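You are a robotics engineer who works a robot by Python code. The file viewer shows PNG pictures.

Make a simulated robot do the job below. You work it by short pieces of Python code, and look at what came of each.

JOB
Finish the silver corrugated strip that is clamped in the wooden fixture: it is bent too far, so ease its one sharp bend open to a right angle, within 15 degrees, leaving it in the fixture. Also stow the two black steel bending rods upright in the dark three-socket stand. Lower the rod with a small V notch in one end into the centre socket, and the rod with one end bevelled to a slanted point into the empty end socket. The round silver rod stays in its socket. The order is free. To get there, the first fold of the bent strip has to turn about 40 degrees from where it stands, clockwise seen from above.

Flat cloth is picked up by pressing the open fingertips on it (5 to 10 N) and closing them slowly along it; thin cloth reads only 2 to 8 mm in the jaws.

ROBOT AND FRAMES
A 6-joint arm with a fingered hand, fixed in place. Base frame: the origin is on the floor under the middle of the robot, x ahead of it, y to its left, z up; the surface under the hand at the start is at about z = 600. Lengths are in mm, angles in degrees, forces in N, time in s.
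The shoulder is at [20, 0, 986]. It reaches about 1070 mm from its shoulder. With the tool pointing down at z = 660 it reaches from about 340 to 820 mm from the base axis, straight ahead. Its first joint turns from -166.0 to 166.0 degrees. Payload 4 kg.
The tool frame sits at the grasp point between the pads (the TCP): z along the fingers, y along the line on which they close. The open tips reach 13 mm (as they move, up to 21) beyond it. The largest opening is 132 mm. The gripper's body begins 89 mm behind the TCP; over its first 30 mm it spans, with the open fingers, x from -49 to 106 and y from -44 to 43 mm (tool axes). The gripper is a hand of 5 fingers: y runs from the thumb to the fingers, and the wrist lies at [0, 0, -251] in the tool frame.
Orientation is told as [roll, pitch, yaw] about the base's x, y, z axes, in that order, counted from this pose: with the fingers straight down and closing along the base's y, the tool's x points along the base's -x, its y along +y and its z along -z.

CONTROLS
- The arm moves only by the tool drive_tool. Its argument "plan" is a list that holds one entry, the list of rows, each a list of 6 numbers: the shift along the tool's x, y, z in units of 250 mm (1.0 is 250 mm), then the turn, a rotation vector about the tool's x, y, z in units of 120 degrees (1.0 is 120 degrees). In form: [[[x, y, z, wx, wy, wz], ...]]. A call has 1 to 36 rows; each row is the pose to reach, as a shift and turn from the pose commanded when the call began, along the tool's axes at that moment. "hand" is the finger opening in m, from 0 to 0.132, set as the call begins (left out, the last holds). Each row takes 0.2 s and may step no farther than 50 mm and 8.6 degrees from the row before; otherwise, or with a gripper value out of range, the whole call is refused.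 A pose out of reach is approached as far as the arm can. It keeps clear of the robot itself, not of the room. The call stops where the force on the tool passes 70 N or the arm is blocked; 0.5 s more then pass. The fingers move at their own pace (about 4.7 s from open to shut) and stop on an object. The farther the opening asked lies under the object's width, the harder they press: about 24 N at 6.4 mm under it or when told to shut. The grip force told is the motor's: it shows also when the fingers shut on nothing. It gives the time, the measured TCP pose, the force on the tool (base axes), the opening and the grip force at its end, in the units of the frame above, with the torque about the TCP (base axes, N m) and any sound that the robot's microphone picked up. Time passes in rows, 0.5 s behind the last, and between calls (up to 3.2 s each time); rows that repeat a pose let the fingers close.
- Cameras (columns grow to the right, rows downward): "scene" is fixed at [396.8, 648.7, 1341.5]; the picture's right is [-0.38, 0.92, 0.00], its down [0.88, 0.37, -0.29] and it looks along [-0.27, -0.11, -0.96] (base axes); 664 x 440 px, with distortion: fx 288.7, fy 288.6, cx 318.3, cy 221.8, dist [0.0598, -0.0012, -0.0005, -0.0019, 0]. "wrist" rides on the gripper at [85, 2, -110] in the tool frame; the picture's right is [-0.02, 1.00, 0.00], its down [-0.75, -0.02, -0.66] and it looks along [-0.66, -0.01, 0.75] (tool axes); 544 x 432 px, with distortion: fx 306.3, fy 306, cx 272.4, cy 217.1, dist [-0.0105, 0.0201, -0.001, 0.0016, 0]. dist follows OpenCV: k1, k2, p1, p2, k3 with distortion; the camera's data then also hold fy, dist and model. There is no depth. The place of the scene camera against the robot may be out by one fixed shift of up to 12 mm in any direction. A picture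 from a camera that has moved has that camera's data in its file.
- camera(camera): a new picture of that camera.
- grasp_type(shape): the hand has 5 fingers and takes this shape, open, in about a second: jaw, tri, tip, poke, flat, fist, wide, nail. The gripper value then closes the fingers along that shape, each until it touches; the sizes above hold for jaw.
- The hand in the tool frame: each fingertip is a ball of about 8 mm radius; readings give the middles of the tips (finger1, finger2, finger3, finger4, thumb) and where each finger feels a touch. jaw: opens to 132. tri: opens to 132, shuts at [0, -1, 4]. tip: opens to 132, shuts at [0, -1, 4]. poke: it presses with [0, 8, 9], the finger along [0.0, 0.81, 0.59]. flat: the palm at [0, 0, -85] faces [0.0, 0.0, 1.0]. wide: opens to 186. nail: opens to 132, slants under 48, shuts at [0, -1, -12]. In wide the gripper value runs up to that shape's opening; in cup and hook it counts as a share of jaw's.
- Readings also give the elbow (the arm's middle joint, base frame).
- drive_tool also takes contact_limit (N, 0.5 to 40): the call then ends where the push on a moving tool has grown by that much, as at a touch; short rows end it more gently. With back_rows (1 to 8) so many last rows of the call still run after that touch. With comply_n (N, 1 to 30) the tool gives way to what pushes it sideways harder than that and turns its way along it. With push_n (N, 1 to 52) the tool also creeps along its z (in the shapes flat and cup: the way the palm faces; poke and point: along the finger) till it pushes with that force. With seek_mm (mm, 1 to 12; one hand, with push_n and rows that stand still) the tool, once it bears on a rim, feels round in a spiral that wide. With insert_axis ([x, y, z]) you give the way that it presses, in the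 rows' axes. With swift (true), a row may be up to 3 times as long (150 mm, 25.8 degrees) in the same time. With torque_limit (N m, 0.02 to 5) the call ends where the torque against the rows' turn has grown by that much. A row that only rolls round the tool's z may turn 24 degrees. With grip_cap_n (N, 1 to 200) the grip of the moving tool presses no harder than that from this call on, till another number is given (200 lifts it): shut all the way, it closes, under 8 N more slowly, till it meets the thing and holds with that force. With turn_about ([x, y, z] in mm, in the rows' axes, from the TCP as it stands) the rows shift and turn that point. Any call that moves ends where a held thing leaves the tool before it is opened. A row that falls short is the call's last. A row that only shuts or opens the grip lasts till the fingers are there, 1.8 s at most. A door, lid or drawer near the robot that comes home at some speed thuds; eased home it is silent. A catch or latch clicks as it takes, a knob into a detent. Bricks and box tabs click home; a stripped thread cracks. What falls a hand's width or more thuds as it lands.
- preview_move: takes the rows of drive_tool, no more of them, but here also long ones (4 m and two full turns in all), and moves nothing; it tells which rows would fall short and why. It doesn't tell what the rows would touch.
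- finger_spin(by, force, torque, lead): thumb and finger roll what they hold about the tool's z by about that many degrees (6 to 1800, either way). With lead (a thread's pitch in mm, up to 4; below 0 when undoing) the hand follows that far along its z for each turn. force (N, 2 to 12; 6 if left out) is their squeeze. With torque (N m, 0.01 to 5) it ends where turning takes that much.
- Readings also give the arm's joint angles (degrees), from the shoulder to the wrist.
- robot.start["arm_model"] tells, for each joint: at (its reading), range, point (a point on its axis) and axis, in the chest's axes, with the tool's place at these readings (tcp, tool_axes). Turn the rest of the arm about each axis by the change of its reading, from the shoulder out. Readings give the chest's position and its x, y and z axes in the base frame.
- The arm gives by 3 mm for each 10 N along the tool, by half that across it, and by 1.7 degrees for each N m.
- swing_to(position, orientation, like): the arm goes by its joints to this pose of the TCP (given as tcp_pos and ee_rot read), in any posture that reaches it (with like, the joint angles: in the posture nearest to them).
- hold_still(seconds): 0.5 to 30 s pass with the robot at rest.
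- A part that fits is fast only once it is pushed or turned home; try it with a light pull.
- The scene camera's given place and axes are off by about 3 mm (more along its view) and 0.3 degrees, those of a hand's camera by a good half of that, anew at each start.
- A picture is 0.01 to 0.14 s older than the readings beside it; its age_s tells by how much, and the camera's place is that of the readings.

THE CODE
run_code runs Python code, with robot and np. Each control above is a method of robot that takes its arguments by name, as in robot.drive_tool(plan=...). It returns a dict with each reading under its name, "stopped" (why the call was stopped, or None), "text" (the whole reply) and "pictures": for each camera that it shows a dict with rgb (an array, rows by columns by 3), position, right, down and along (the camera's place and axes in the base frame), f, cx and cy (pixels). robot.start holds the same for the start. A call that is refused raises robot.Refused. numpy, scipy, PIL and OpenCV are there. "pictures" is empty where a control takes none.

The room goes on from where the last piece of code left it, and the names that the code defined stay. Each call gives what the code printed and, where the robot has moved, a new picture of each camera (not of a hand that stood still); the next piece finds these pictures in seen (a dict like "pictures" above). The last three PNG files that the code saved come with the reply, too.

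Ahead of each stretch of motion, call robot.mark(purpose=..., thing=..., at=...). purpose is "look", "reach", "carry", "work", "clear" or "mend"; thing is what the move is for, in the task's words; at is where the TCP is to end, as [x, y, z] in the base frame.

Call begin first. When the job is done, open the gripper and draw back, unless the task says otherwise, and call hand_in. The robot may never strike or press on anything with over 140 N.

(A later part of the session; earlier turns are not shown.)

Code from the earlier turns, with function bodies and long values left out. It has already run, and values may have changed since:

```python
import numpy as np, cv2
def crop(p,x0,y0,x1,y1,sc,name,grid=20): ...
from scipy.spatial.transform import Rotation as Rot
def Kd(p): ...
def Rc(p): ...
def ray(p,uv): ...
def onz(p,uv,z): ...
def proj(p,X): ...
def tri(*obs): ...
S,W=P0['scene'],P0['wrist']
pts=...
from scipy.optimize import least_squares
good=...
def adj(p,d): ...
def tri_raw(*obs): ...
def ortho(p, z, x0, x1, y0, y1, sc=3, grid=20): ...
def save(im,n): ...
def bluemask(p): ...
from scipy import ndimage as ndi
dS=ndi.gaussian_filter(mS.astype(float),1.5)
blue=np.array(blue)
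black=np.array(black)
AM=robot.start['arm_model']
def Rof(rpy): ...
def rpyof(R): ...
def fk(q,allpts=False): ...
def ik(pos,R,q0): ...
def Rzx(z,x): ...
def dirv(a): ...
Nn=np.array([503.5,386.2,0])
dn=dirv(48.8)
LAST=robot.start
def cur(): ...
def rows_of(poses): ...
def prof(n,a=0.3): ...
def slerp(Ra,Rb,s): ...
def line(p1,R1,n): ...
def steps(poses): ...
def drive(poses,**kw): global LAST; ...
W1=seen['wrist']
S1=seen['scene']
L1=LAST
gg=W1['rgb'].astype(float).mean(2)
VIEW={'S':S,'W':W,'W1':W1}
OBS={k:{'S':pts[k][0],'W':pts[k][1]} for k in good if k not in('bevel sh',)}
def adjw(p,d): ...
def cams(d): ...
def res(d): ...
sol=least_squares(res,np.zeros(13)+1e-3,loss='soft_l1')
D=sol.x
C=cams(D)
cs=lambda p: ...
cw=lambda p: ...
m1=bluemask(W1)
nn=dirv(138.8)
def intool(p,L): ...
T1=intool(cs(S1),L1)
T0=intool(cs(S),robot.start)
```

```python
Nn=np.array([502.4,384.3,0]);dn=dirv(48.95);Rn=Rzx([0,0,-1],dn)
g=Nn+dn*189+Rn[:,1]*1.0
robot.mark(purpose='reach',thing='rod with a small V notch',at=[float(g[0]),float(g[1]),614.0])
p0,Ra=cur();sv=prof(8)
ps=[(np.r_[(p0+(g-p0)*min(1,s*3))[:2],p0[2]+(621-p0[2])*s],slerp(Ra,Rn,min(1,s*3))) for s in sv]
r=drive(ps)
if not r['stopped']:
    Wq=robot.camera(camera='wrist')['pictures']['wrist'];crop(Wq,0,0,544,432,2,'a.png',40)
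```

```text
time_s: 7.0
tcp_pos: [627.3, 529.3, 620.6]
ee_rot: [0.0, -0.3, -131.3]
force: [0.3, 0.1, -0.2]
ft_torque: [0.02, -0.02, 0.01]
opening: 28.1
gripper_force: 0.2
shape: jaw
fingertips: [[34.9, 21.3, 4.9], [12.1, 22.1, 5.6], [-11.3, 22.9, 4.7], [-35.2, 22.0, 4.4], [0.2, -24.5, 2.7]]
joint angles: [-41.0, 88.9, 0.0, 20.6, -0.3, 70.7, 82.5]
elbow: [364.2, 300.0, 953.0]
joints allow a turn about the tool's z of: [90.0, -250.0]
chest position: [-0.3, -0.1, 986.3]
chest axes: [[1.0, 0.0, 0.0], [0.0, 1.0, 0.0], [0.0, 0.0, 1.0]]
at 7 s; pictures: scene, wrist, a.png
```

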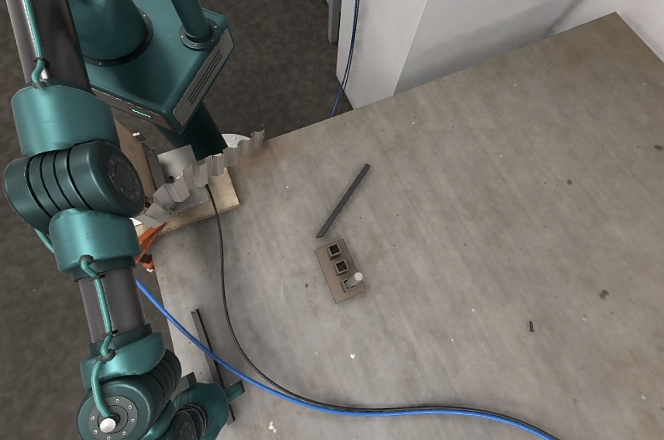

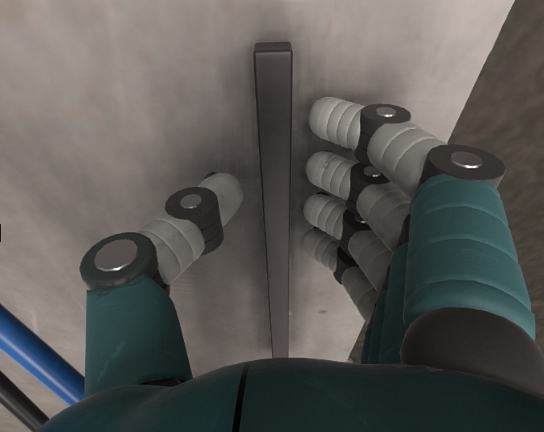

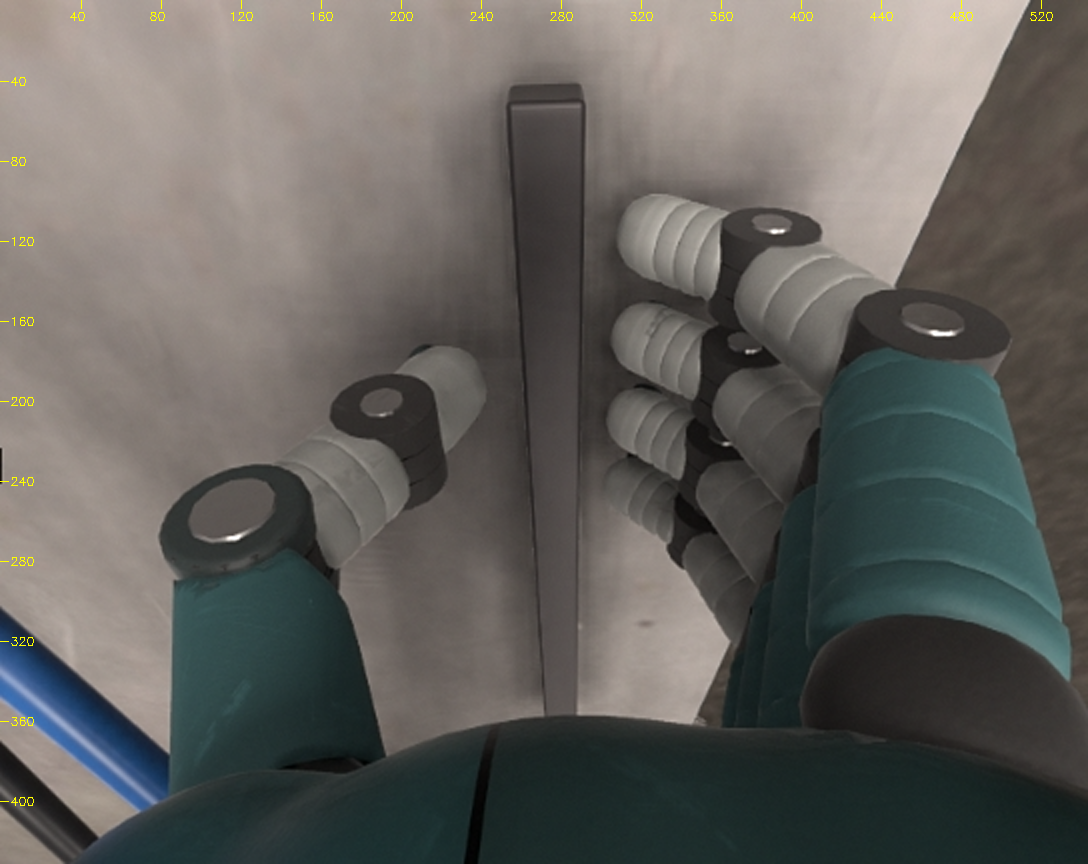

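```python
W2v=seen['wrist'];L2=LAST
print(tri((cw(W2v),(291.5,50.3)),(cs(S),(227.3,424.3)),(cw(W),(294.7,265.3))))
print(tri((cw(W2v),(322,311.3)),(cw(W1),(306.3,197.7)),(cs(S),pts['spot3'][0]),(cw(W),pts['spot3'][1])))
for z in(613,614,615): 
    A=onz(cw(W2v),(253,52),z);B=onz(cw(W2v),(292.3,52),z);print(A,B,np.linalg.norm(A-B))
print(onz(cw(W2v),(272.5,50.3),614),onz(cw(W2v),(272.5,41.8),600),onz(cw(W2v),(272.5,41.8),602))
p0,_=cur();t=np.array([p0[0]+0.6,p0[1]-0.6,0])
r=drive([(t+[0,0,z],Rn) for z in (618,616,614.5,613.5,612.5,611.5)],contact_limit=3)
```

```text
(array([669.7, 566.8, 613.6]), [0.8, 0.8, 0.6])
(array([568. , 408.8, 600.9]), [0.6, 0.5, 0.3, 0.5])
[659.81 576.08 613.  ] [669.83 566.86 613.  ] 13.614820860779888
[660.01 576.21 614.  ] [669.95 567.07 614.  ] 13.498863346257814
[660.21 576.34 615.  ] [670.07 567.28 615.  ] 13.382905831735663
[665.3  572.06 614.  ] [665.05 571.87 600.  ] [665.34 572.16 602.  ]
time_s: 8.5
tcp_pos: [626.4, 529.0, 615.3]
ee_rot: [-0.3, -0.2, -130.7]
force: [0.0, 0.7, 0.2]
ft_torque: [0.03, -0.01, 0.0]
opening: 28.1
gripper_force: 0.0
shape: jaw
fingertips: [[34.9, 21.3, 4.9], [12.1, 22.1, 5.6], [-11.3, 22.9, 4.7], [-35.2, 22.0, 4.4], [0.2, -24.5, 2.7]]
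touch: [-, -, -, -, [3.5, -26.8, 15.3]]
joint angles: [-40.9, 89.9, 0.0, 19.5, -0.4, 71.0, 82.1]
elbow: [363.8, 297.5, 948.1]
joints allow a turn about the tool's z of: [90.0, -250.0]
chest position: [-0.3, -0.1, 986.3]
chest axes: [[1.0, 0.0, 0.0], [0.0, 1.0, 0.0], [0.0, 0.0, 1.0]]
stopped in row 5: the force on the tool changed by as much as was asked; the commanded pose now lies on the row's line, as far along as the tool got
at 9 s; pictures: scene, wrist
```

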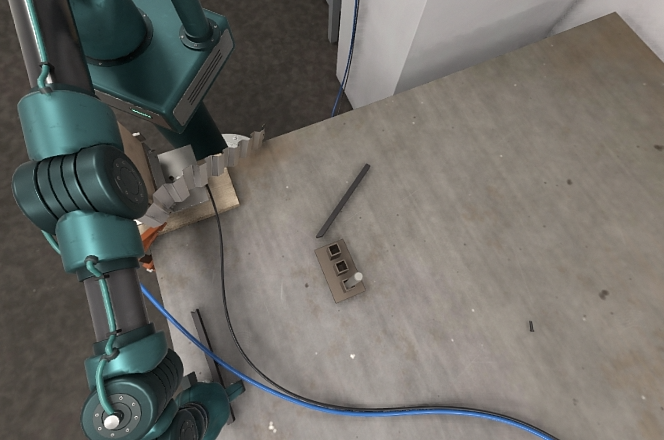

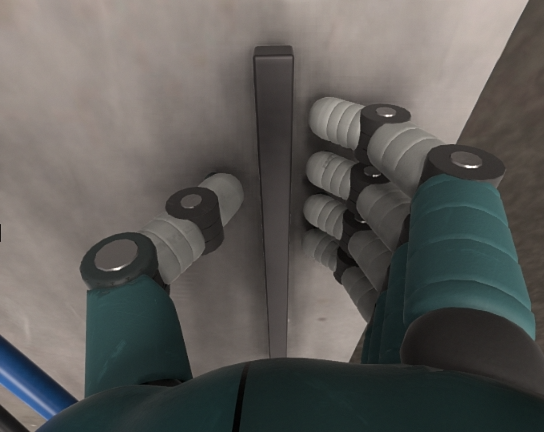

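```python
p0,Ra=cur()
r=drive([(p0+[0,0,-0.8],Ra)]*2,hand=0.0)
```

```text
time_s: 10.2
tcp_pos: [626.5, 527.0, 615.7]
ee_rot: [-0.2, -0.1, -130.7]
force: [-0.5, 0.2, 1.5]
ft_torque: [0.0, 0.0, -0.03]
opening: 11.3
gripper_force: 23.9
shape: jaw
fingertips: [[34.5, 12.5, 4.7], [11.3, 13.0, 4.6], [-12.2, 12.7, 4.8], [-35.0, 13.8, 5.0], [-0.7, -14.2, 1.6]]
touch: [[35.0, 7.4, 5.4], [12.5, 6.6, 5.3], [-12.2, 7.1, 4.9], [-35.3, 6.0, 5.4], [-0.3, -7.0, 3.4]]
joint angles: [-40.9, 89.4, 0.0, 20.6, -0.3, 70.2, 81.9]
elbow: [365.7, 298.2, 947.2]
joints allow a turn about the tool's z of: [90.0, -250.0]
chest position: [-0.3, -0.1, 986.3]
chest axes: [[1.0, 0.0, 0.0], [0.0, 1.0, 0.0], [0.0, 0.0, 1.0]]
at 10 s; pictures: scene, wrist
```

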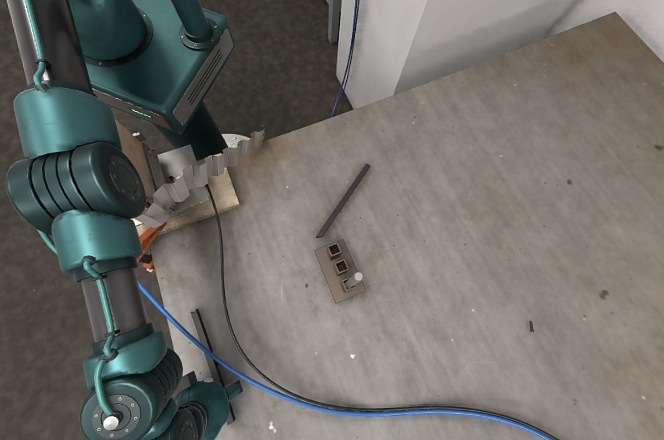

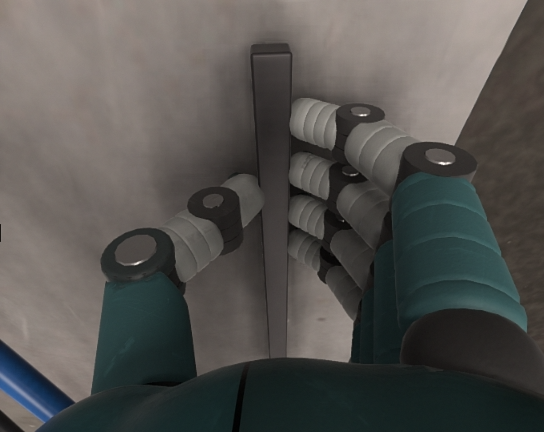

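```python
Wg=seen['wrist'];Lg=LAST
robot.mark(purpose='carry',thing='rod with a small V notch',at=[280.0,658.0,800.0])
p0,Ra=cur()
r=drive(line(p0+[0,0,22]-nn*8+dn*3,Ra,4))
```

```text
time_s: 12.2
tcp_pos: [634.7, 524.1, 635.5]
ee_rot: [-0.3, 0.3, -130.8]
force: [0.0, 0.4, -3.7]
ft_torque: [0.22, -0.18, -0.04]
opening: 11.3
gripper_force: 23.8
shape: jaw
fingertips: [[34.9, 12.5, 3.5], [12.3, 12.4, 4.2], [-12.2, 12.7, 4.8], [-35.0, 13.8, 5.0], [-0.7, -14.2, 1.6]]
touch: [[34.6, 5.6, 3.5], [11.2, 7.3, 5.0], [-11.9, 6.7, 5.5], [-35.0, 7.2, 4.6], [-0.1, -7.7, 2.7]]
joint angles: [-40.2, 88.0, 0.0, 20.2, -1.2, 71.5, 82.2]
elbow: [366.0, 296.6, 963.3]
joints allow a turn about the tool's z of: [90.0, -250.0]
chest position: [-0.2, -0.1, 986.3]
chest axes: [[1.0, 0.0, -0.0001], [0.0, 1.0, 0.0], [0.0001, 0.0, 1.0]]
at 12 s; pictures: scene, wrist
```

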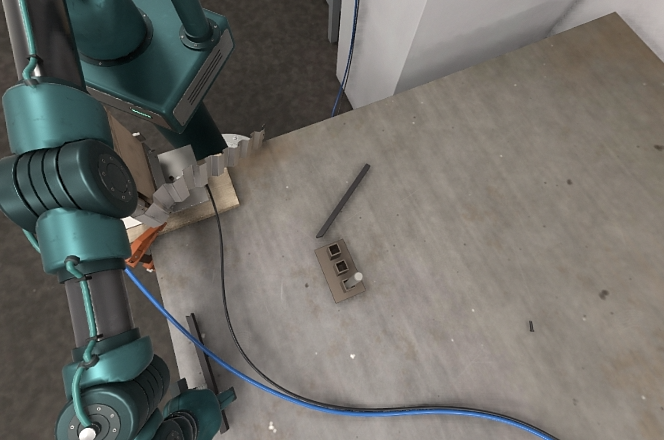

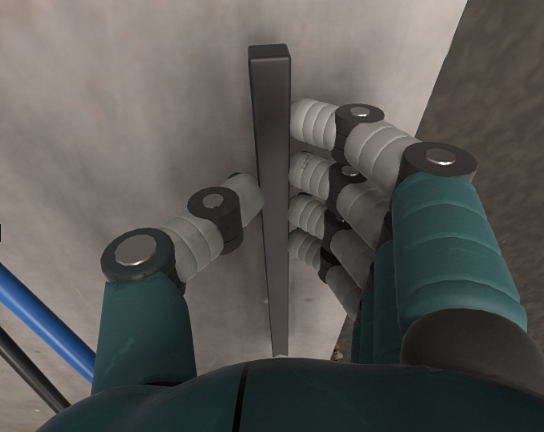

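```python
Wl=seen['wrist'];Sl=seen['scene'];Ll=LAST
crop(Wl,220,30,330,370,4,'a.png',20)
q=np.array(LAST['joint angles']);p,R,P=fk(q,True);print(p,LAST['tcp_pos'],P)
im=crop(Sl,0,100,260,440,4,'b.png',20)
for X in P[3:]:
    u=proj(cs(Sl),X)[0];d=(X-cs(Sl)['position'])@Sl['along'];print(u,d)
    for rr in(40,60):cv2.circle(im,(int((u[0]+.5)*4),int((u[1]-100+.5)*4)),int(rr/d*288.7*4),(255,0,0),1)
save(im,'b.png')
def Rp(az,phi): 
    f=np.radians(phi);return Rzx(np.sin(f)*dirv(az)-np.cos(f)*np.array([0,0,1]),np.cos(f)*dirv(az)+np.sin(f)*np.array([0,0,1]))
striptop=np.array([[370.9,293.7,849.3],[337,318,847],[289.7,321.3,838],[265,326,829],[230,330,807],[215.5,329,792],[184.5,334.6,772],[168.8,333,755],[140,338,722],[115,342,680],[100,345,640]])
st=np.vstack([np.linspace(a,b,8) for a,b in zip(striptop,striptop[1:])])
for c in ([283.8,664.7],[254.0,634.8]):
  for az in (56,58,60,62,64,66):
    for z in (875,798):
        tp=np.r_[c,z]-8*dirv(az)
        q,e=ik(tp,Rp(az,88),[-65,65,0,115,-50,-100,40]);P=fk(q,True)[2]
        print(c,az,z,q.round(0),e,P[4].round(0),P[5].round(0),np.linalg.norm(st-P[4],axis=1).min().round(0),np.linalg.norm(st-P[5],axis=1).min().round(0))
```

```text
[635.55 524.83 637.27] [634.7, 524.1, 635.5] [[ 19.7   -0.1  810.2 ]
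 [ 19.7   -0.1  986.3 ]
 [123.81  87.9  991.04]
 [367.86 294.14 961.9 ]
 [575.78 469.83 914.92]
 [635.62 522.74 888.66]
 [635.62 523.3  818.66]]
[ 72.96 185.78] 395.7242393775691
[118.73 399.45] 365.9583549289
[139.45 465.97] 369.33233197348176
[169.06 440.2 ] 436.2996133095986
[283.8, 664.7] 56 875 [-65.  63.   0. 119. -84. -98.   6.] 5.96 [215. 410. 886.] [140. 446. 877.] 111.0 160.0
[283.8, 664.7] 56 798 [-65.  70.   0. 114. -75. -99.  16.] 0.0 [213. 417. 828.] [139. 450. 807.] 91.0 129.0
[283.8, 664.7] 58 875 [-64.  62.   0. 120. -84. -95.   6.] 3.89 [222. 405. 888.] [147. 442. 880.] 107.0 157.0
[283.8, 664.7] 58 798 [-64.  69.   0. 115. -69. -97.  21.] 0.0 [218. 413. 836.] [146. 445. 807.] 89.0 122.0
[283.8, 664.7] 60 875 [-62.  62.   0. 120. -84. -92.   6.] 2.03 [229. 401. 890.] [154. 439. 882.] 103.0 152.0
[283.8, 664.7] 60 798 [-64.  68.   0. 116. -62. -94.  28.] 0.0 [222. 410. 846.] [154. 440. 807.] 89.0 115.0
[283.8, 664.7] 62 875 [-61.  62.   0. 120. -84. -89.   6.] 0.39 [236. 396. 892.] [162. 436. 883.] 99.0 147.0
[283.8, 664.7] 62 798 [-64.  66.   0. 117. -52. -92.  38.] 0.0 [223. 409. 859.] [162. 436. 807.] 94.0 109.0
[283.8, 664.7] 64 875 [-60.  61.   0. 121. -78. -86.  11.] 0.0 [242. 391. 901.] [170. 432. 884.] 100.0 141.0
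[283.8, 664.7] 64 798 [-64.  64.   0. 118. -39. -90.  51.] 0.0 [218. 411. 872.] [170. 432. 807.] 104.0 104.0
[283.8, 664.7] 66 875 [-61.  57.   0. 122. -58. -84.  32.] 0.0 [240. 392. 928.] [178. 428. 884.] 122.0 135.0
[283.8, 664.7] 66 798 [-66.  63.   0. 119. -22. -89.  68.] 0.0 [208. 416. 885.] [178. 428. 807.] 118.0 100.0
[254.0, 634.8] 56 875 [ -67.   59.    0.  127.  -72. -102.   18.] 0.0 [184. 391. 909.] [109. 420. 884.] 127.0 160.0
[254.0, 634.8] 56 798 [ -68.   67.    0.  122.  -60. -104.   32.] 0.0 [179. 400. 849.] [109. 420. 807.] 96.0 117.0
[254.0, 634.8] 58 875 [-66.  58.   0. 127. -68. -99.  23.] 0.0 [189. 386. 915.] [117. 415. 884.] 128.0 153.0
[254.0, 634.8] 58 798 [ -68.   66.    0.  123.  -54. -102.   37.] 0.0 [182. 397. 856.] [117. 415. 807.] 95.0 110.0
[254.0, 634.8] 60 875 [-66.  57.   0. 128. -62. -96.  28.] 0.0 [193. 383. 923.] [124. 410. 884.] 130.0 148.0
[254.0, 634.8] 60 798 [ -67.   65.    0.  124.  -47. -100.   44.] 0.0 [185. 395. 863.] [124. 410. 807.] 97.0 102.0
[254.0, 634.8] 62 875 [-65.  56.   0. 128. -55. -94.  36.] 0.0 [196. 380. 932.] [132. 406. 884.] 135.0 142.0
[254.0, 634.8] 62 798 [-67.  64.   0. 124. -39. -98.  51.] 0.0 [185. 394. 871.] [132. 406. 807.] 101.0 95.0
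[254.0, 634.8] 64 875 [-65.  54.   0. 129. -45. -92.  45.] 0.0 [196. 380. 943.] [140. 402. 884.] 144.0 137.0
[254.0, 634.8] 64 798 [-67.  63.   0. 125. -31. -97.  60.] 0.0 [184. 394. 878.] [140. 402. 807.] 107.0 88.0
[254.0, 634.8] 66 875 [-66.  53.   0. 129. -32. -90.  58.] 0.0 [191. 382. 955.] [149. 398. 884.] 156.0 131.0
[254.0, 634.8] 66 798 [-68.  62.   0. 125. -21. -96.  69.] 0.0 [180. 396. 885.] [149. 398. 807.] 114.0 81.0
at 12 s; pictures: a.png, b.png
```

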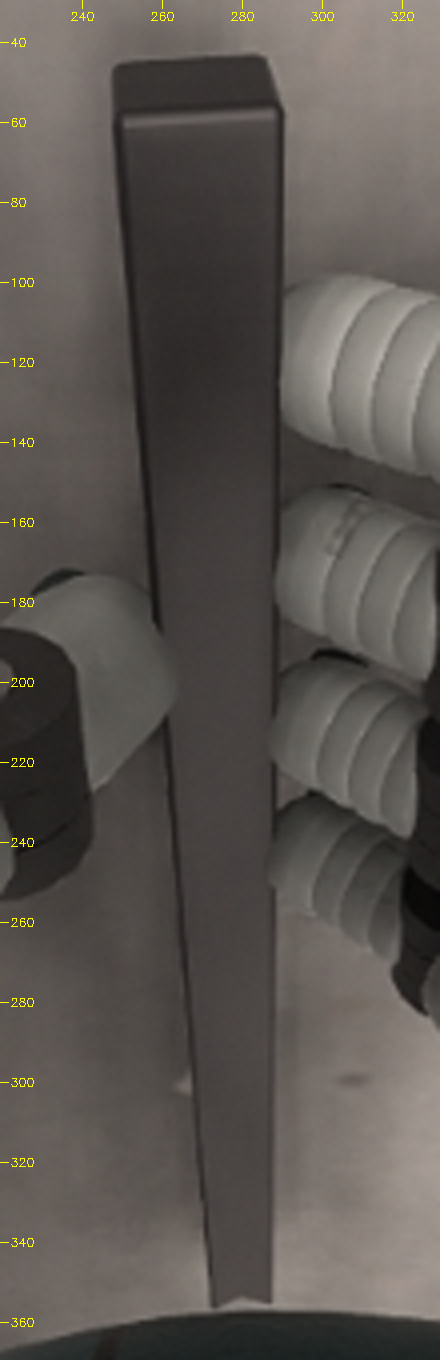

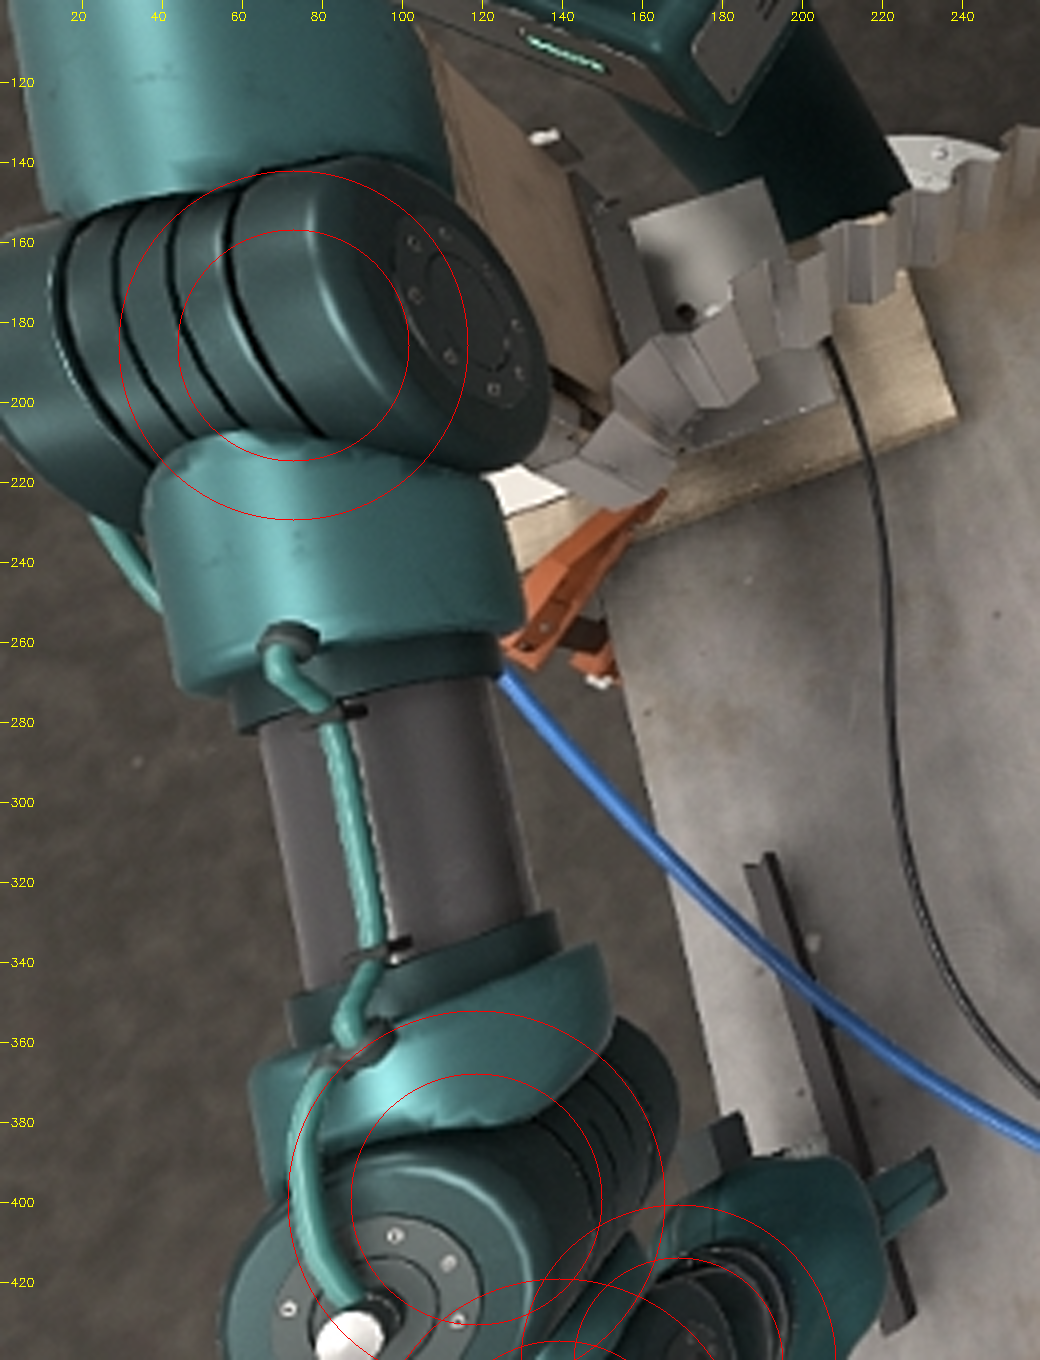

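```python
def fitrod(obs,x0=(60,0,9,0,0,0),w=13.6):
    # rod frame: origin at plain end centre, x toward plain end, z away from the palm
    def f(x):
        R=Rot.from_rotvec(np.radians(x[3:6])).as_matrix();r=[]
        for cam,P_,uv,sg in obs: r+=list((proj(cam,R@np.array(P_)+x[:3])[0]-uv)/sg)
        R_=R;zc=x[2]+(R_[:,0]*(-x[0]/R_[0,0]))[2]
        return np.r_[r,(zc-9)/0.7]
    s=least_squares(f,np.array(x0,float)+1e-3);return s.x,s.fun
h=6.8;Ln=248.6
Tw=intool(cw(Wl),Ll);Ts=intool(cs(Sl),Ll)
x,fu=fitrod([(Tw,(0,-h,-h),(249.3,57.7),.6),(Tw,(0,h,-h),(290,56),.6),(Tw,(0,-h,h),(247.3,45.2),.8),(Tw,(0,h,h),(285.3,43.2),.8),(Tw,(-Ln,-h,-h),(272.3,356.3),.5),(Tw,(-Ln,h,-h),(287.5,355),.5),(Ts,(-Ln,h,-h),(185.6,315.7),1)])
print(x,fu)
Rr=Rot.from_rotvec(np.radians(x[3:])).as_matrix();print('tip in tool',Rr@[-Ln,0,0]+x[:3])
Tg=intool(cw(Wg),Lg)
crop(Wg,235,30,310,80,8,'a.png',10);crop(Wl,235,30,310,80,8,'b.png',10)
```

```text
[59.94 -0.55  5.54  4.85  3.62 -0.5 ] [-1.05  0.77  0.77 -0.84  0.17  0.31  0.31 -0.16  0.03  0.24 -0.22 -0.21 -0.5  -0.39  0.49]
tip in tool [-188.15    0.95   21.29]
at 12 s; pictures: a.png, b.png
```

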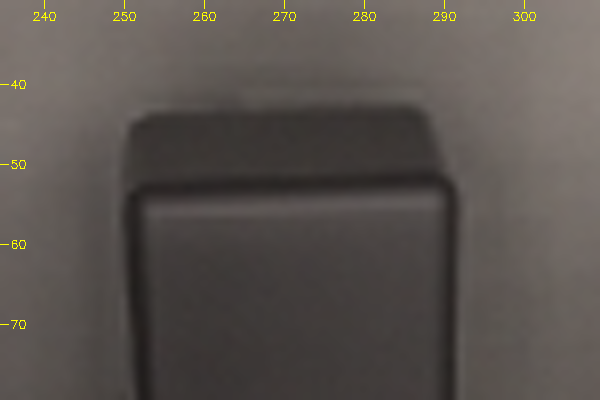

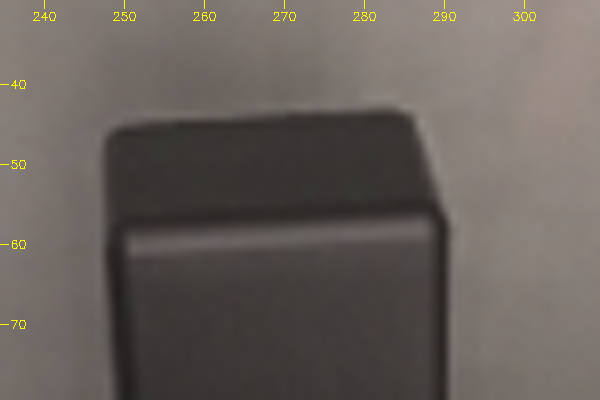

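```python
from scipy.interpolate import PchipInterpolator,CubicSpline
def axes(q):
    R=np.eye(3);A=[]
    for i in range(7):
        a=np.array(AM['axis'][i]);A.append(R@a)
        if np.linalg.norm(a)>.5: R=R@Rot.from_rotvec(a/np.linalg.norm(a)*np.radians(q[i]-AM['at'][i])).as_matrix()
    return A
def cyl(Pn,c,a,r,hl):
    d=Pn-c;s=np.abs(d@a);rr=np.linalg.norm(d-np.outer(d@a,a),axis=1)
    return np.min(np.hypot(np.maximum(s-hl,0),np.maximum(rr-r,0))+np.minimum(np.maximum(s-hl,rr-r),0))
def armclear(q,Pn=st):
    P=fk(q,True)[2];A=axes(q);return round(cyl(Pn,P[4],A[4],45,70)),round(cyl(Pn,P[5],A[5],45,65))
for c in ([283.8,664.7],[254.0,634.8]):
  for az in (48,50,52,54,56,58,62):
    for z,ph in ((872,85),(798,86.4)):
        tp=np.r_[c,z]-9*dirv(az)
        q,e=ik(tp,Rp(az,ph),[-65,65,0,115,-50,-100,40]);print(c,az,z,q.round(0),e,armclear(q))
def spline(wps,n,a=0.2):
    wps=np.array(wps,float);d=np.r_[0,np.cumsum(np.sqrt((np.diff(wps[:,:3],axis=0)**2).sum(1)+(np.diff(wps[:,3:],axis=0)**2).sum(1)*16))];d/=d[-1]
    return PchipInterpolator(d,wps)(prof(n,a))
cab=np.vstack([np.linspace(a,b,6) for c_ in (blue,black) for a,b in zip(c_,c_[1:])])
p0,Ra=cur()
wps=[np.r_[p0,49.2,0],[660,503,700,50,5],[660,500,830,50,18],[580,520,945,49,42],[420,570,960,53,68],[305,625,915,54,82],[277,654,888,53,85]]
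pl=spline(wps,34);ps=[(w[:3],Rp(w[3],w[4])) for w in pl];print(steps(ps))
q=np.array(LAST['joint angles'])
for p,R in ps:
    q,e=ik(p,R,q);a=p+R@x[:3];b=p+R@[-188,1,21];u=(a-b)/np.linalg.norm(a-b)
    print(p.round(0),q.round(0),e,'tip',b.round(0),'cable',round(cyl(cab,(a+b)/2,u,9,125)-4),armclear(q))
print(robot.preview_move(plan=[rows_of(ps)])['text'])
```

```text
[283.8, 664.7] 48 872 [ -68.   64.    0.  118.  -84. -108.    6.] 24.67 (55, 94)
[283.8, 664.7] 48 798 [ -69.   72.    0.  112.  -84. -110.    7.] 9.69 (24, 80)
[283.8, 664.7] 50 872 [ -67.   63.    0.  119.  -84. -105.    6.] 21.95 (54, 89)
[283.8, 664.7] 50 798 [ -68.   72.    0.  113.  -84. -107.    7.] 6.62 (20, 76)
[283.8, 664.7] 52 872 [ -66.   63.    0.  119.  -84. -103.    6.] 19.38 (52, 85)
[283.8, 664.7] 52 798 [ -67.   71.    0.  113.  -84. -105.    7.] 3.7 (17, 73)
[283.8, 664.7] 54 872 [ -65.   63.    0.  120.  -84. -100.    6.] 16.98 (50, 81)
[283.8, 664.7] 54 798 [ -66.   71.    0.  114.  -84. -102.    7.] 0.97 (13, 69)
[283.8, 664.7] 56 872 [-64.  62.   0. 120. -84. -97.   6.] 14.77 (48, 77)
[283.8, 664.7] 56 798 [-65.  70.   0. 115. -82. -99.   9.] 0.0 (10, 63)
[283.8, 664.7] 58 872 [-63.  62.   0. 121. -84. -94.   6.] 12.75 (46, 74)
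[283.8, 664.7] 58 798 [-64.  69.   0. 116. -77. -96.  13.] 0.0 (9, 56)
[283.8, 664.7] 62 872 [-61.  62.   0. 121. -84. -89.   6.] 9.37 (41, 68)
[283.8, 664.7] 62 798 [-63.  67.   0. 117. -61. -91.  29.] 0.0 (18, 40)
[254.0, 634.8] 48 872 [ -71.   61.    0.  124.  -84. -112.    8.] 9.94 (82, 104)
[254.0, 634.8] 48 798 [ -72.   70.    0.  119.  -80. -114.   13.] 0.0 (38, 72)
[254.0, 634.8] 50 872 [ -70.   61.    0.  125.  -84. -109.    8.] 6.93 (80, 100)
[254.0, 634.8] 50 798 [ -71.   69.    0.  120.  -76. -111.   16.] 0.0 (38, 64)
[254.0, 634.8] 52 872 [ -69.   61.    0.  126.  -84. -107.    8.] 4.07 (78, 96)
[254.0, 634.8] 52 798 [ -70.   69.    0.  121.  -73. -108.   19.] 0.0 (39, 56)
[254.0, 634.8] 54 872 [ -68.   60.    0.  126.  -84. -104.    7.] 1.38 (76, 92)
[254.0, 634.8] 54 798 [ -69.   68.    0.  122.  -68. -106.   23.] 0.0 (40, 49)
[254.0, 634.8] 56 872 [ -67.   60.    0.  127.  -83. -101.    8.] 0.0 (74, 88)
[254.0, 634.8] 56 798 [ -68.   67.    0.  123.  -64. -103.   28.] 0.0 (41, 41)
[254.0, 634.8] 58 872 [-66.  59.   0. 127. -79. -98.  12.] 0.0 (74, 83)
[254.0, 634.8] 58 798 [ -67.   66.    0.  123.  -58. -101.   33.] 0.0 (42, 34)
[254.0, 634.8] 62 872 [-64.  57.   0. 129. -69. -92.  21.] 0.0 (77, 72)
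[254.0, 634.8] 62 798 [-67.  64.   0. 125. -43. -97.  47.] 0.0 (50, 23)
(np.float64(26.28422901903416), np.float64(4.041081474141221))
[636. 523. 638.] [-40.  88.   0.  21.  -0.  71.  81.] 0.0 tip [514. 380. 617.] cable 85 (206, 307)
[640. 519. 646.] [-40.  86.   0.  24.  -0.  69.  81.] 0.0 tip [519. 376. 622.] cable 82 (205, 307)
[647. 514. 658.] [-39.  83.   0.  28.  -1.  67.  80.] 0.0 tip [527. 371. 632.] cable 79 (205, 306)
[655. 508. 675.] [-38.  80.   0.  32.  -1.  65.  80.] 0.0 tip [535. 365. 644.] cable 74 (207, 306)
[660. 503. 695.] [-38.  77.   0.  37.  -2.  62.  80.] 0.0 tip [541. 360. 659.] cable 66 (209, 305)
[660. 502. 718.] [-37.  72.   0.  43.  -3.  58.  80.] 0.0 tip [542. 360. 676.] cable 52 (214, 303)
[660. 501. 744.] [-37.  68.   0.  48.  -3.  55.  80.] 0.0 tip [543. 361. 695.] cable 39 (221, 303)
[660. 501. 770.] [-37.  65.   0.  52.  -4.  52.  80.] 0.0 tip [545. 362. 713.] cable 30 (231, 304)
[660. 500. 796.] [-37.  61.   0.  56.  -5.  49.  81.] 0.0 tip [547. 364. 731.] cable 28 (241, 307)
[660. 500. 820.] [-36.  58.   0.  60.  -6.  46.  81.] 0.0 tip [549. 366. 746.] cable 33 (252, 309)
[659. 500. 842.] [-36.  55.   0.  63.  -6.  42.  81.] 0.0 tip [551. 369. 759.] cable 40 (261, 310)
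[653. 502. 864.] [-36.  52.   0.  68.  -7.  38.  81.] 0.0 tip [547. 375. 771.] cable 45 (270, 308)
[642. 504. 887.] [-36.  48.   0.  74.  -7.  32.  82.] 0.0 tip [540. 383. 783.] cable 50 (275, 305)
[627. 508. 908.] [-37.  44.   0.  79.  -7.  26.  83.] 0.0 tip [530. 393. 794.] cable 56 (274, 299)
[611. 512. 926.] [-38.  40.   0.  85.  -7.  20.  83.] 0.0 tip [519. 404. 802.] cable 62 (272, 292)
[594. 516. 939.] [-39.  38.   0.  90.  -6.  14.  84.] 0.0 tip [507. 415. 805.] cable 67 (268, 281)
[577. 521. 946.] [-41.  36.   0.  95.  -6.   7.  84.] 0.0 tip [497. 426. 803.] cable 70 (261, 267)
[559. 526. 949.] [-42.  34.   0. 100.  -5.   0.  85.] 0.0 tip [485. 438. 799.] cable 73 (253, 251)
[539. 531. 952.] [-44.  33.   0. 105.  -5.  -7.  85.] 0.0 tip [472. 451. 795.] cable 80 (247, 234)
[517. 538. 955.] [-45.  31.   0. 109.  -4. -14.  86.] 0.0 tip [458. 465. 791.] cable 75 (242, 218)
[494. 545. 957.] [-48.  31.   0. 113.  -3. -21.  87.] 0.0 tip [442. 479. 787.] cable 73 (237, 202)
[470. 552. 958.] [-50.  30.   0. 117.  -2. -28.  88.] 0.0 tip [426. 494. 784.] cable 75 (234, 190)
[447. 560. 960.] [-53.  30.   0. 120.   0. -34.  90.] 0.0 tip [410. 510. 781.] cable 82 (231, 179)
[425. 568. 960.] [-56.  31.   0. 122.   4. -40.  94.] 0.0 tip [393. 525. 778.] cable 94 (227, 170)
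[403. 577. 959.] [-60.  32.   0. 124.   9. -46.  98.] 0.0 tip [378. 541. 774.] cable 108 (224, 164)
[380. 586. 953.] [-64.  34.   0. 126.  16. -51. 106.] 0.0 tip [361. 557. 767.] cable 123 (219, 160)
[358. 595. 944.] [-69.  37.   0. 127.  27. -56. 117.] 0.0 tip [344. 574. 757.] cable 140 (213, 153)
[337. 605. 934.] [-74.  41.   0. 127.  41. -59. 131.] 0.0 tip [327. 591. 745.] cable 160 (206, 142)
[318. 616. 923.] [-79.  45.   0. 126.  55. -60. 146.] 0.0 tip [313. 608. 734.] cable 180 (197, 127)
[302. 627. 913.] [-82.  50.   0. 125.  66. -59. 156.] 0.0 tip [301. 623. 724.] cable 198 (190, 121)
[291. 638. 904.] [-84.  53.   0. 123.  72. -58. 163.] 0.0 tip [292. 637. 714.] cable 214 (181, 118)
[283. 646. 895.] [-86.  55.   0. 122.  75. -56. 166.] 0.0 tip [285. 648. 706.] cable 227 (176, 118)
[279. 652. 890.] [-87.  57.   0. 120.  76. -56. 167.] 0.0 tip [282. 655. 701.] cable 234 (174, 119)
[277. 654. 888.] [-87.  57.   0. 120.  77. -55. 167.] 0.0 tip [281. 657. 699.] cable 237 (174, 119)
every row is in reach
fingertips at the last pose, as now bent (base frame): [[292.0, 654.0, 923.0], [292.0, 653.0, 900.0], [291.0, 651.0, 876.0], [290.0, 649.0, 853.0], [269.0, 665.0, 888.0]]
at 12 s; pictures: scene, wrist
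```

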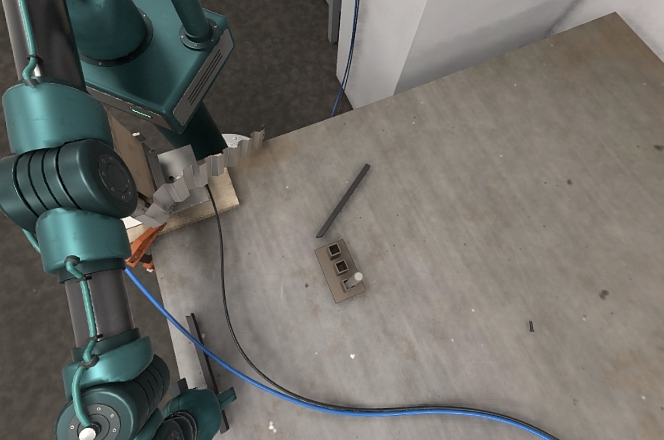

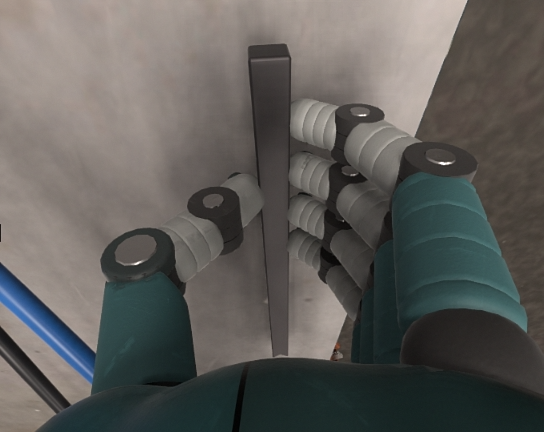

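```python
for c in ([283.8,664.7],[254.0,634.8]):
  for az in (30,35,40,45,50,55):
    for z in (872,835,798):
        best=None
        for ph in np.arange(90,70,-0.5):
            q,e=ik(np.r_[c,z]-9*dirv(az),Rp(az,ph),[-85,60,0,115,70,-50,160])
            if e<0.01 and q[4]<83 and q[6]<171: best=(ph,q.round(0),armclear(q),fk(q,True)[2][4].round(0));break
        print(c,az,z,best)
```

```text
[283.8, 664.7] 30 872 (np.float64(88.5), array([-95.,  64.,   0., 103.,  82., -24., 165.]), (218, 203), array([-24., 525., 889.]))
[283.8, 664.7] 30 835 (np.float64(88.0), array([-95.,  69.,   0., 101.,  83., -24., 167.]), (200, 189), array([-25., 526., 854.]))
[283.8, 664.7] 30 798 (np.float64(87.0), array([-95.,  72.,   0.,  99.,  83., -24., 169.]), (186, 178), array([-24., 526., 822.]))
[283.8, 664.7] 35 872 (np.float64(88.5), array([-94.,  64.,   0., 107.,  83., -31., 168.]), (202, 180), array([-13., 508., 889.]))
[283.8, 664.7] 35 835 (np.float64(87.5), array([-94.,  68.,   0., 105.,  83., -31., 170.]), (184, 165), array([-12., 509., 856.]))
[283.8, 664.7] 35 798 (np.float64(85.5), array([-94.,  71.,   0., 103.,  81., -31., 171.]), (171, 156), array([-12., 509., 830.]))
[283.8, 664.7] 40 872 (np.float64(88.0), array([-92.,  63.,   0., 111.,  83., -37., 170.]), (189, 159), array([  1., 493., 892.]))
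[283.8, 664.7] 40 835 (np.float64(85.5), array([-92.,  66.,   0., 110.,  81., -37., 170.]), (175, 147), array([  2., 494., 868.]))
[283.8, 664.7] 40 798 (np.float64(83.5), array([-92.,  69.,   0., 108.,  79., -37., 171.]), (160, 137), array([  3., 495., 842.]))
[283.8, 664.7] 45 872 (np.float64(86.5), array([-90.,  61.,   0., 114.,  81., -44., 170.]), (180, 141), array([ 17., 479., 901.]))
[283.8, 664.7] 45 835 (np.float64(84.0), array([-90.,  64.,   0., 113.,  79., -44., 170.]), (166, 130), array([ 18., 480., 877.]))
[283.8, 664.7] 45 798 (np.float64(82.0), array([-90.,  67.,   0., 111.,  78., -44., 170.]), (150, 118), array([ 19., 482., 851.]))
[283.8, 664.7] 50 872 (np.float64(85.5), array([-88.,  60.,   0., 117.,  79., -51., 170.]), (169, 122), array([ 34., 468., 907.]))
[283.8, 664.7] 50 835 (np.float64(83.5), array([-88.,  64.,   0., 116.,  79., -51., 171.]), (154, 111), array([ 35., 469., 880.]))
[283.8, 664.7] 50 798 (np.float64(81.5), array([-88.,  67.,   0., 114.,  77., -51., 170.]), (138, 100), array([ 36., 470., 854.]))
[283.8, 664.7] 55 872 (np.float64(85.5), array([-86.,  60.,   0., 119.,  80., -59., 171.]), (155, 103), array([ 52., 458., 907.]))
[283.8, 664.7] 55 835 (np.float64(83.0), array([-86.,  63.,   0., 118.,  78., -59., 170.]), (141, 93), array([ 54., 459., 884.]))
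[283.8, 664.7] 55 798 (np.float64(81.5), array([-86.,  67.,   0., 116.,  78., -59., 171.]), (124, 82), array([ 54., 461., 853.]))
[254.0, 634.8] 30 872 (np.float64(86.0), array([-98.,  62.,   0., 110.,  83., -21., 170.]), (225, 193), array([-53., 491., 900.]))
[254.0, 634.8] 30 835 (np.float64(83.5), array([-98.,  65.,   0., 109.,  81., -21., 171.]), (212, 181), array([-52., 492., 877.]))
[254.0, 634.8] 30 798 (np.float64(80.0), array([-98.,  67.,   0., 108.,  77., -21., 171.]), (202, 173), array([-49., 494., 860.]))
[254.0, 634.8] 35 872 (np.float64(84.0), array([-97.,  60.,   0., 115.,  81., -27., 171.]), (219, 178), array([-40., 475., 912.]))
[254.0, 634.8] 35 835 (np.float64(80.5), array([-97.,  62.,   0., 114.,  77., -27., 170.]), (208, 167), array([-38., 476., 895.]))
[254.0, 634.8] 35 798 (np.float64(78.0), array([-97.,  65.,   0., 113.,  75., -27., 171.]), (193, 155), array([-35., 478., 872.]))
[254.0, 634.8] 40 872 (np.float64(82.0), array([-96.,  58.,   0., 119.,  78., -33., 171.]), (214, 163), array([-25., 460., 924.]))
[254.0, 634.8] 40 835 (np.float64(79.0), array([-95.,  60.,   0., 118.,  76., -34., 170.]), (201, 151), array([-23., 462., 904.]))
[254.0, 634.8] 40 798 (np.float64(76.5), array([-95.,  63.,   0., 116.,  73., -34., 170.]), (186, 137), array([-20., 465., 881.]))
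[254.0, 634.8] 45 872 (np.float64(81.0), array([-94.,  57.,   0., 122.,  77., -40., 171.]), (206, 146), array([-10., 447., 930.]))
[254.0, 634.8] 45 835 (np.float64(78.5), array([-93.,  60.,   0., 121.,  75., -41., 171.]), (191, 132), array([ -8., 450., 906.]))
[254.0, 634.8] 45 798 (np.float64(76.0), array([-93.,  63.,   0., 119.,  73., -41., 170.]), (176, 119), array([ -5., 452., 883.]))
[254.0, 634.8] 50 872 (np.float64(80.5), array([-92.,  56.,   0., 125.,  77., -48., 171.]), (196, 127), array([  7., 436., 933.]))
[254.0, 634.8] 50 835 (np.float64(78.0), array([-91.,  59.,   0., 123.,  75., -48., 171.]), (181, 114), array([  9., 439., 909.]))
[254.0, 634.8] 50 798 (np.float64(75.5), array([-91.,  62.,   0., 122.,  73., -48., 170.]), (166, 101), array([ 11., 442., 886.]))
[254.0, 634.8] 55 872 (np.float64(80.0), array([-89.,  55.,   0., 127.,  76., -55., 170.]), (188, 111), array([ 25., 427., 936.]))
[254.0, 634.8] 55 835 (np.float64(78.0), array([-89.,  59.,   0., 125.,  76., -56., 171.]), (170, 94), array([ 26., 429., 908.]))
[254.0, 634.8] 55 798 (np.float64(75.5), array([-89.,  62.,   0., 124.,  73., -56., 169.]), (155, 83), array([ 29., 432., 885.]))
at 12 s; pictures: none, as the robot has not moved
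```

```python
c_=cs(S1)
print('table back edge',onz(c_,(265,140),600),onz(c_,(394,95),600),onz(c_,(615,12),600))
A=onz(c_,(336,75),0);B=onz(c_,(352,107),0);print('wall foot',A,B)
for z in (0,300,600,900): print(z,'corner',onz(c_,(394,95),z),onz(c_,(425,0),z),'lead',onz(c_,(333,115),z),onz(c_,(357,0),z))
print('right foot',onz(c_,(548,36),0),onz(c_,(590,0),0))
crop(S1,280,0,664,150,3,'a.png',20)
```

```text
table back edge [ 21.7  333.22 600.  ] [-264.79  623.13  600.  ] [-787.42 1149.06  600.  ]
wall foot [-806.    257.93    0.  ] [-647.11  414.86    0.  ]
0 corner [-805.    598.72    0.  ] [-1498.05   550.26     0.  ] lead [-561.27  338.96    0.  ] [-1349.53   174.8      0.  ]
300 corner [-534.9   610.93  300.  ] [-1071.32   573.42   300.  ] lead [-346.25  409.87  300.  ] [-956.37  282.81  300.  ]
600 corner [-264.79  623.13  600.  ] [-644.59  596.57  600.  ] lead [-131.23  480.78  600.  ] [-563.2   390.82  600.  ]
900 corner [  5.31 635.33 900.  ] [-217.86  619.73  900.  ] lead [ 83.79 551.69 900.  ] [-170.04  498.82  900.  ]
right foot [-1480.14  1263.94     0.  ] [-1805.08  1419.92     0.  ]
at 12 s; pictures: a.png
```

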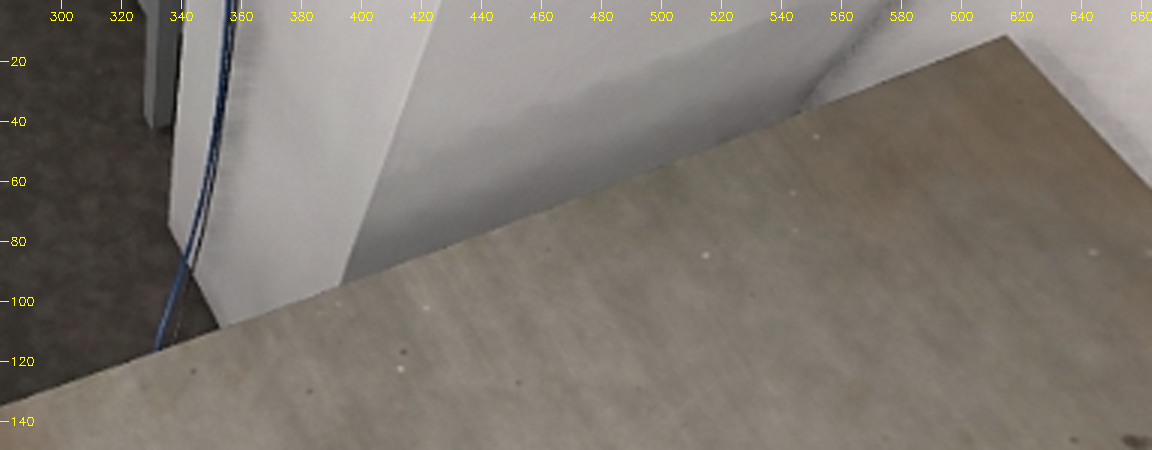

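```python
def jpath(wps,n,a=0.2,seeds=None):
    q=np.array(LAST['joint angles']);p0,Ra=cur();q,_=ik(p0,Ra,q);Q=[q]
    for i,(p,R) in enumerate(wps):
        q,e=ik(np.array(p,float),R,q if not seeds or seeds[i] is None else seeds[i]);Q.append(q)
        if e>0.05: print('ik residual',i,e)
    Q=np.array(Q);T=[fk(q) for q in Q]
    dist=lambda A,B:np.hypot(np.linalg.norm(A[0]-B[0]),4*np.degrees(Rot.from_matrix(A[1].T@B[1]).magnitude()))
    d=np.r_[0,np.cumsum([dist(A,B) for A,B in zip(T,T[1:])])];f=CubicSpline(d/d[-1],Q,bc_type='natural')
    u=np.linspace(0,1,200);T=[fk(q) for q in f(u)];d=np.r_[0,np.cumsum([dist(A,B) for A,B in zip(T,T[1:])])]
    QQ=f(np.interp(prof(n,a),d/d[-1],u));return [fk(q) for q in QQ],QQ
C2=np.array([283.8,664.7,0]);C1=np.array([254.0,634.8,0])
wps=[([660,503,700],Rp(50,5)),([660,500,830],Rp(50,18)),([575,520,945],Rp(46,42)),([420,570,955],Rp(42,67)),([305,630,912],Rp(38,81)),(C2-9.4*dirv(36)+[0,0,884],Rp(36,86))]
ps,QQ=jpath(wps,32);print(steps(ps))
for (p,R),q in zip(ps,QQ):
    a=p+R@x[:3];b=p+R@[-188,1,21];u=(a-b)/np.linalg.norm(a-b)
    print(p.round(0),q.round(0),'tip',b.round(0),'cable',round(cyl(cab,(a+b)/2,u,9,125)-4),armclear(q))
print(robot.preview_move(plan=[rows_of(ps)])['text'])
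```

```text
(np.float64(27.54165265196127), np.float64(4.438661704416299))
[636. 523. 638.] [-40.  87.   0.  22.  -1.  70.  82.] tip [514. 380. 616.] cable 85 (205, 306)
[641. 520. 647.] [-40.  85.   0.  25.  -1.  69.  81.] tip [520. 378. 622.] cable 82 (205, 306)
[648. 516. 661.] [-39.  83.   0.  29.  -1.  67.  81.] tip [527. 373. 633.] cable 77 (205, 306)
[655. 509. 680.] [-38.  79.   0.  34.  -2.  64.  80.] tip [535. 366. 648.] cable 70 (207, 305)
[661. 502. 703.] [-37.  75.   0.  39.  -2.  60.  80.] tip [542. 360. 665.] cable 62 (211, 305)
[665. 497. 730.] [-37.  71.   0.  45.  -3.  57.  79.] tip [548. 356. 685.] cable 51 (218, 305)
[667. 496. 757.] [-36.  67.   0.  49.  -4.  54.  79.] tip [551. 355. 704.] cable 42 (227, 306)
[666. 496. 784.] [-36.  63.   0.  53.  -5.  51.  80.] tip [553. 358. 722.] cable 36 (237, 307)
[664. 498. 810.] [-36.  60.   0.  58.  -6.  47.  80.] tip [552. 363. 740.] cable 35 (248, 309)
[659. 501. 836.] [-36.  56.   0.  62.  -6.  43.  81.] tip [549. 369. 755.] cable 37 (259, 309)
[651. 503. 860.] [-36.  52.   0.  68.  -6.  39.  82.] tip [544. 376. 769.] cable 41 (269, 308)
[640. 506. 882.] [-37.  48.   0.  73.  -6.  33.  82.] tip [536. 384. 781.] cable 46 (273, 304)
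[626. 508. 902.] [-38.  44.   0.  79.  -6.  27.  83.] tip [525. 393. 791.] cable 52 (272, 298)
[610. 511. 920.] [-39.  41.   0.  85.  -5.  21.  85.] tip [513. 404. 797.] cable 58 (269, 289)
[592. 515. 934.] [-40.  38.   0.  91.  -4.  14.  86.] tip [500. 417. 802.] cable 65 (265, 279)
[573. 521. 946.] [-42.  35.   0.  96.  -3.   7.  88.] tip [487. 431. 804.] cable 74 (262, 267)
[553. 527. 956.] [-45.  33.   0. 101.  -0.  -1.  90.] tip [474. 446. 804.] cable 85 (259, 254)
[532. 535. 962.] [-47.  31.   0. 106.   2.  -8.  92.] tip [460. 463. 803.] cable 87 (255, 241)
[509. 542. 967.] [-50.  30.   0. 110.   6. -15.  95.] tip [445. 479. 800.] cable 85 (251, 230)
[486. 550. 968.] [-54.  30.   0. 113.  10. -22.  99.] tip [429. 495. 796.] cable 85 (247, 217)
[461. 557. 966.] [-58.  30.   0. 117.  16. -28. 105.] tip [412. 510. 789.] cable 88 (242, 207)
[436. 565. 960.] [-63.  32.   0. 119.  22. -33. 111.] tip [393. 524. 781.] cable 94 (237, 199)
[412. 573. 952.] [-68.  34.   0. 121.  30. -36. 119.] tip [374. 537. 770.] cable 104 (232, 191)
[387. 581. 942.] [-73.  36.   0. 122.  39. -38. 129.] tip [354. 551. 758.] cable 117 (228, 182)
[364. 591. 933.] [-78.  40.   0. 122.  48. -39. 138.] tip [337. 566. 747.] cable 136 (227, 176)
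[341. 603. 926.] [-82.  44.   0. 122.  57. -38. 147.] tip [321. 585. 739.] cable 157 (224, 174)
[321. 617. 919.] [-86.  48.   0. 120.  65. -37. 154.] tip [308. 605. 731.] cable 180 (222, 174)
[304. 631. 911.] [-89.  52.   0. 117.  70. -35. 159.] tip [298. 625. 722.] cable 201 (217, 175)
[292. 643. 901.] [-91.  55.   0. 114.  74. -34. 162.] tip [291. 642. 712.] cable 218 (215, 179)
[283. 652. 892.] [-92.  58.   0. 111.  77. -32. 164.] tip [287. 654. 703.] cable 231 (215, 185)
[278. 658. 886.] [-93.  59.   0. 110.  78. -31. 165.] tip [284. 661. 697.] cable 238 (215, 188)
[276. 659. 884.] [-93.  60.   0. 109.  79. -31. 165.] tip [283. 663. 695.] cable 240 (215, 189)
every row is in reach
fingertips at the last pose, as now bent (base frame): [[290.0, 655.0, 919.0], [290.0, 654.0, 896.0], [289.0, 652.0, 872.0], [287.0, 651.0, 849.0], [271.0, 673.0, 884.0]]
at 12 s; pictures: scene, wrist
```

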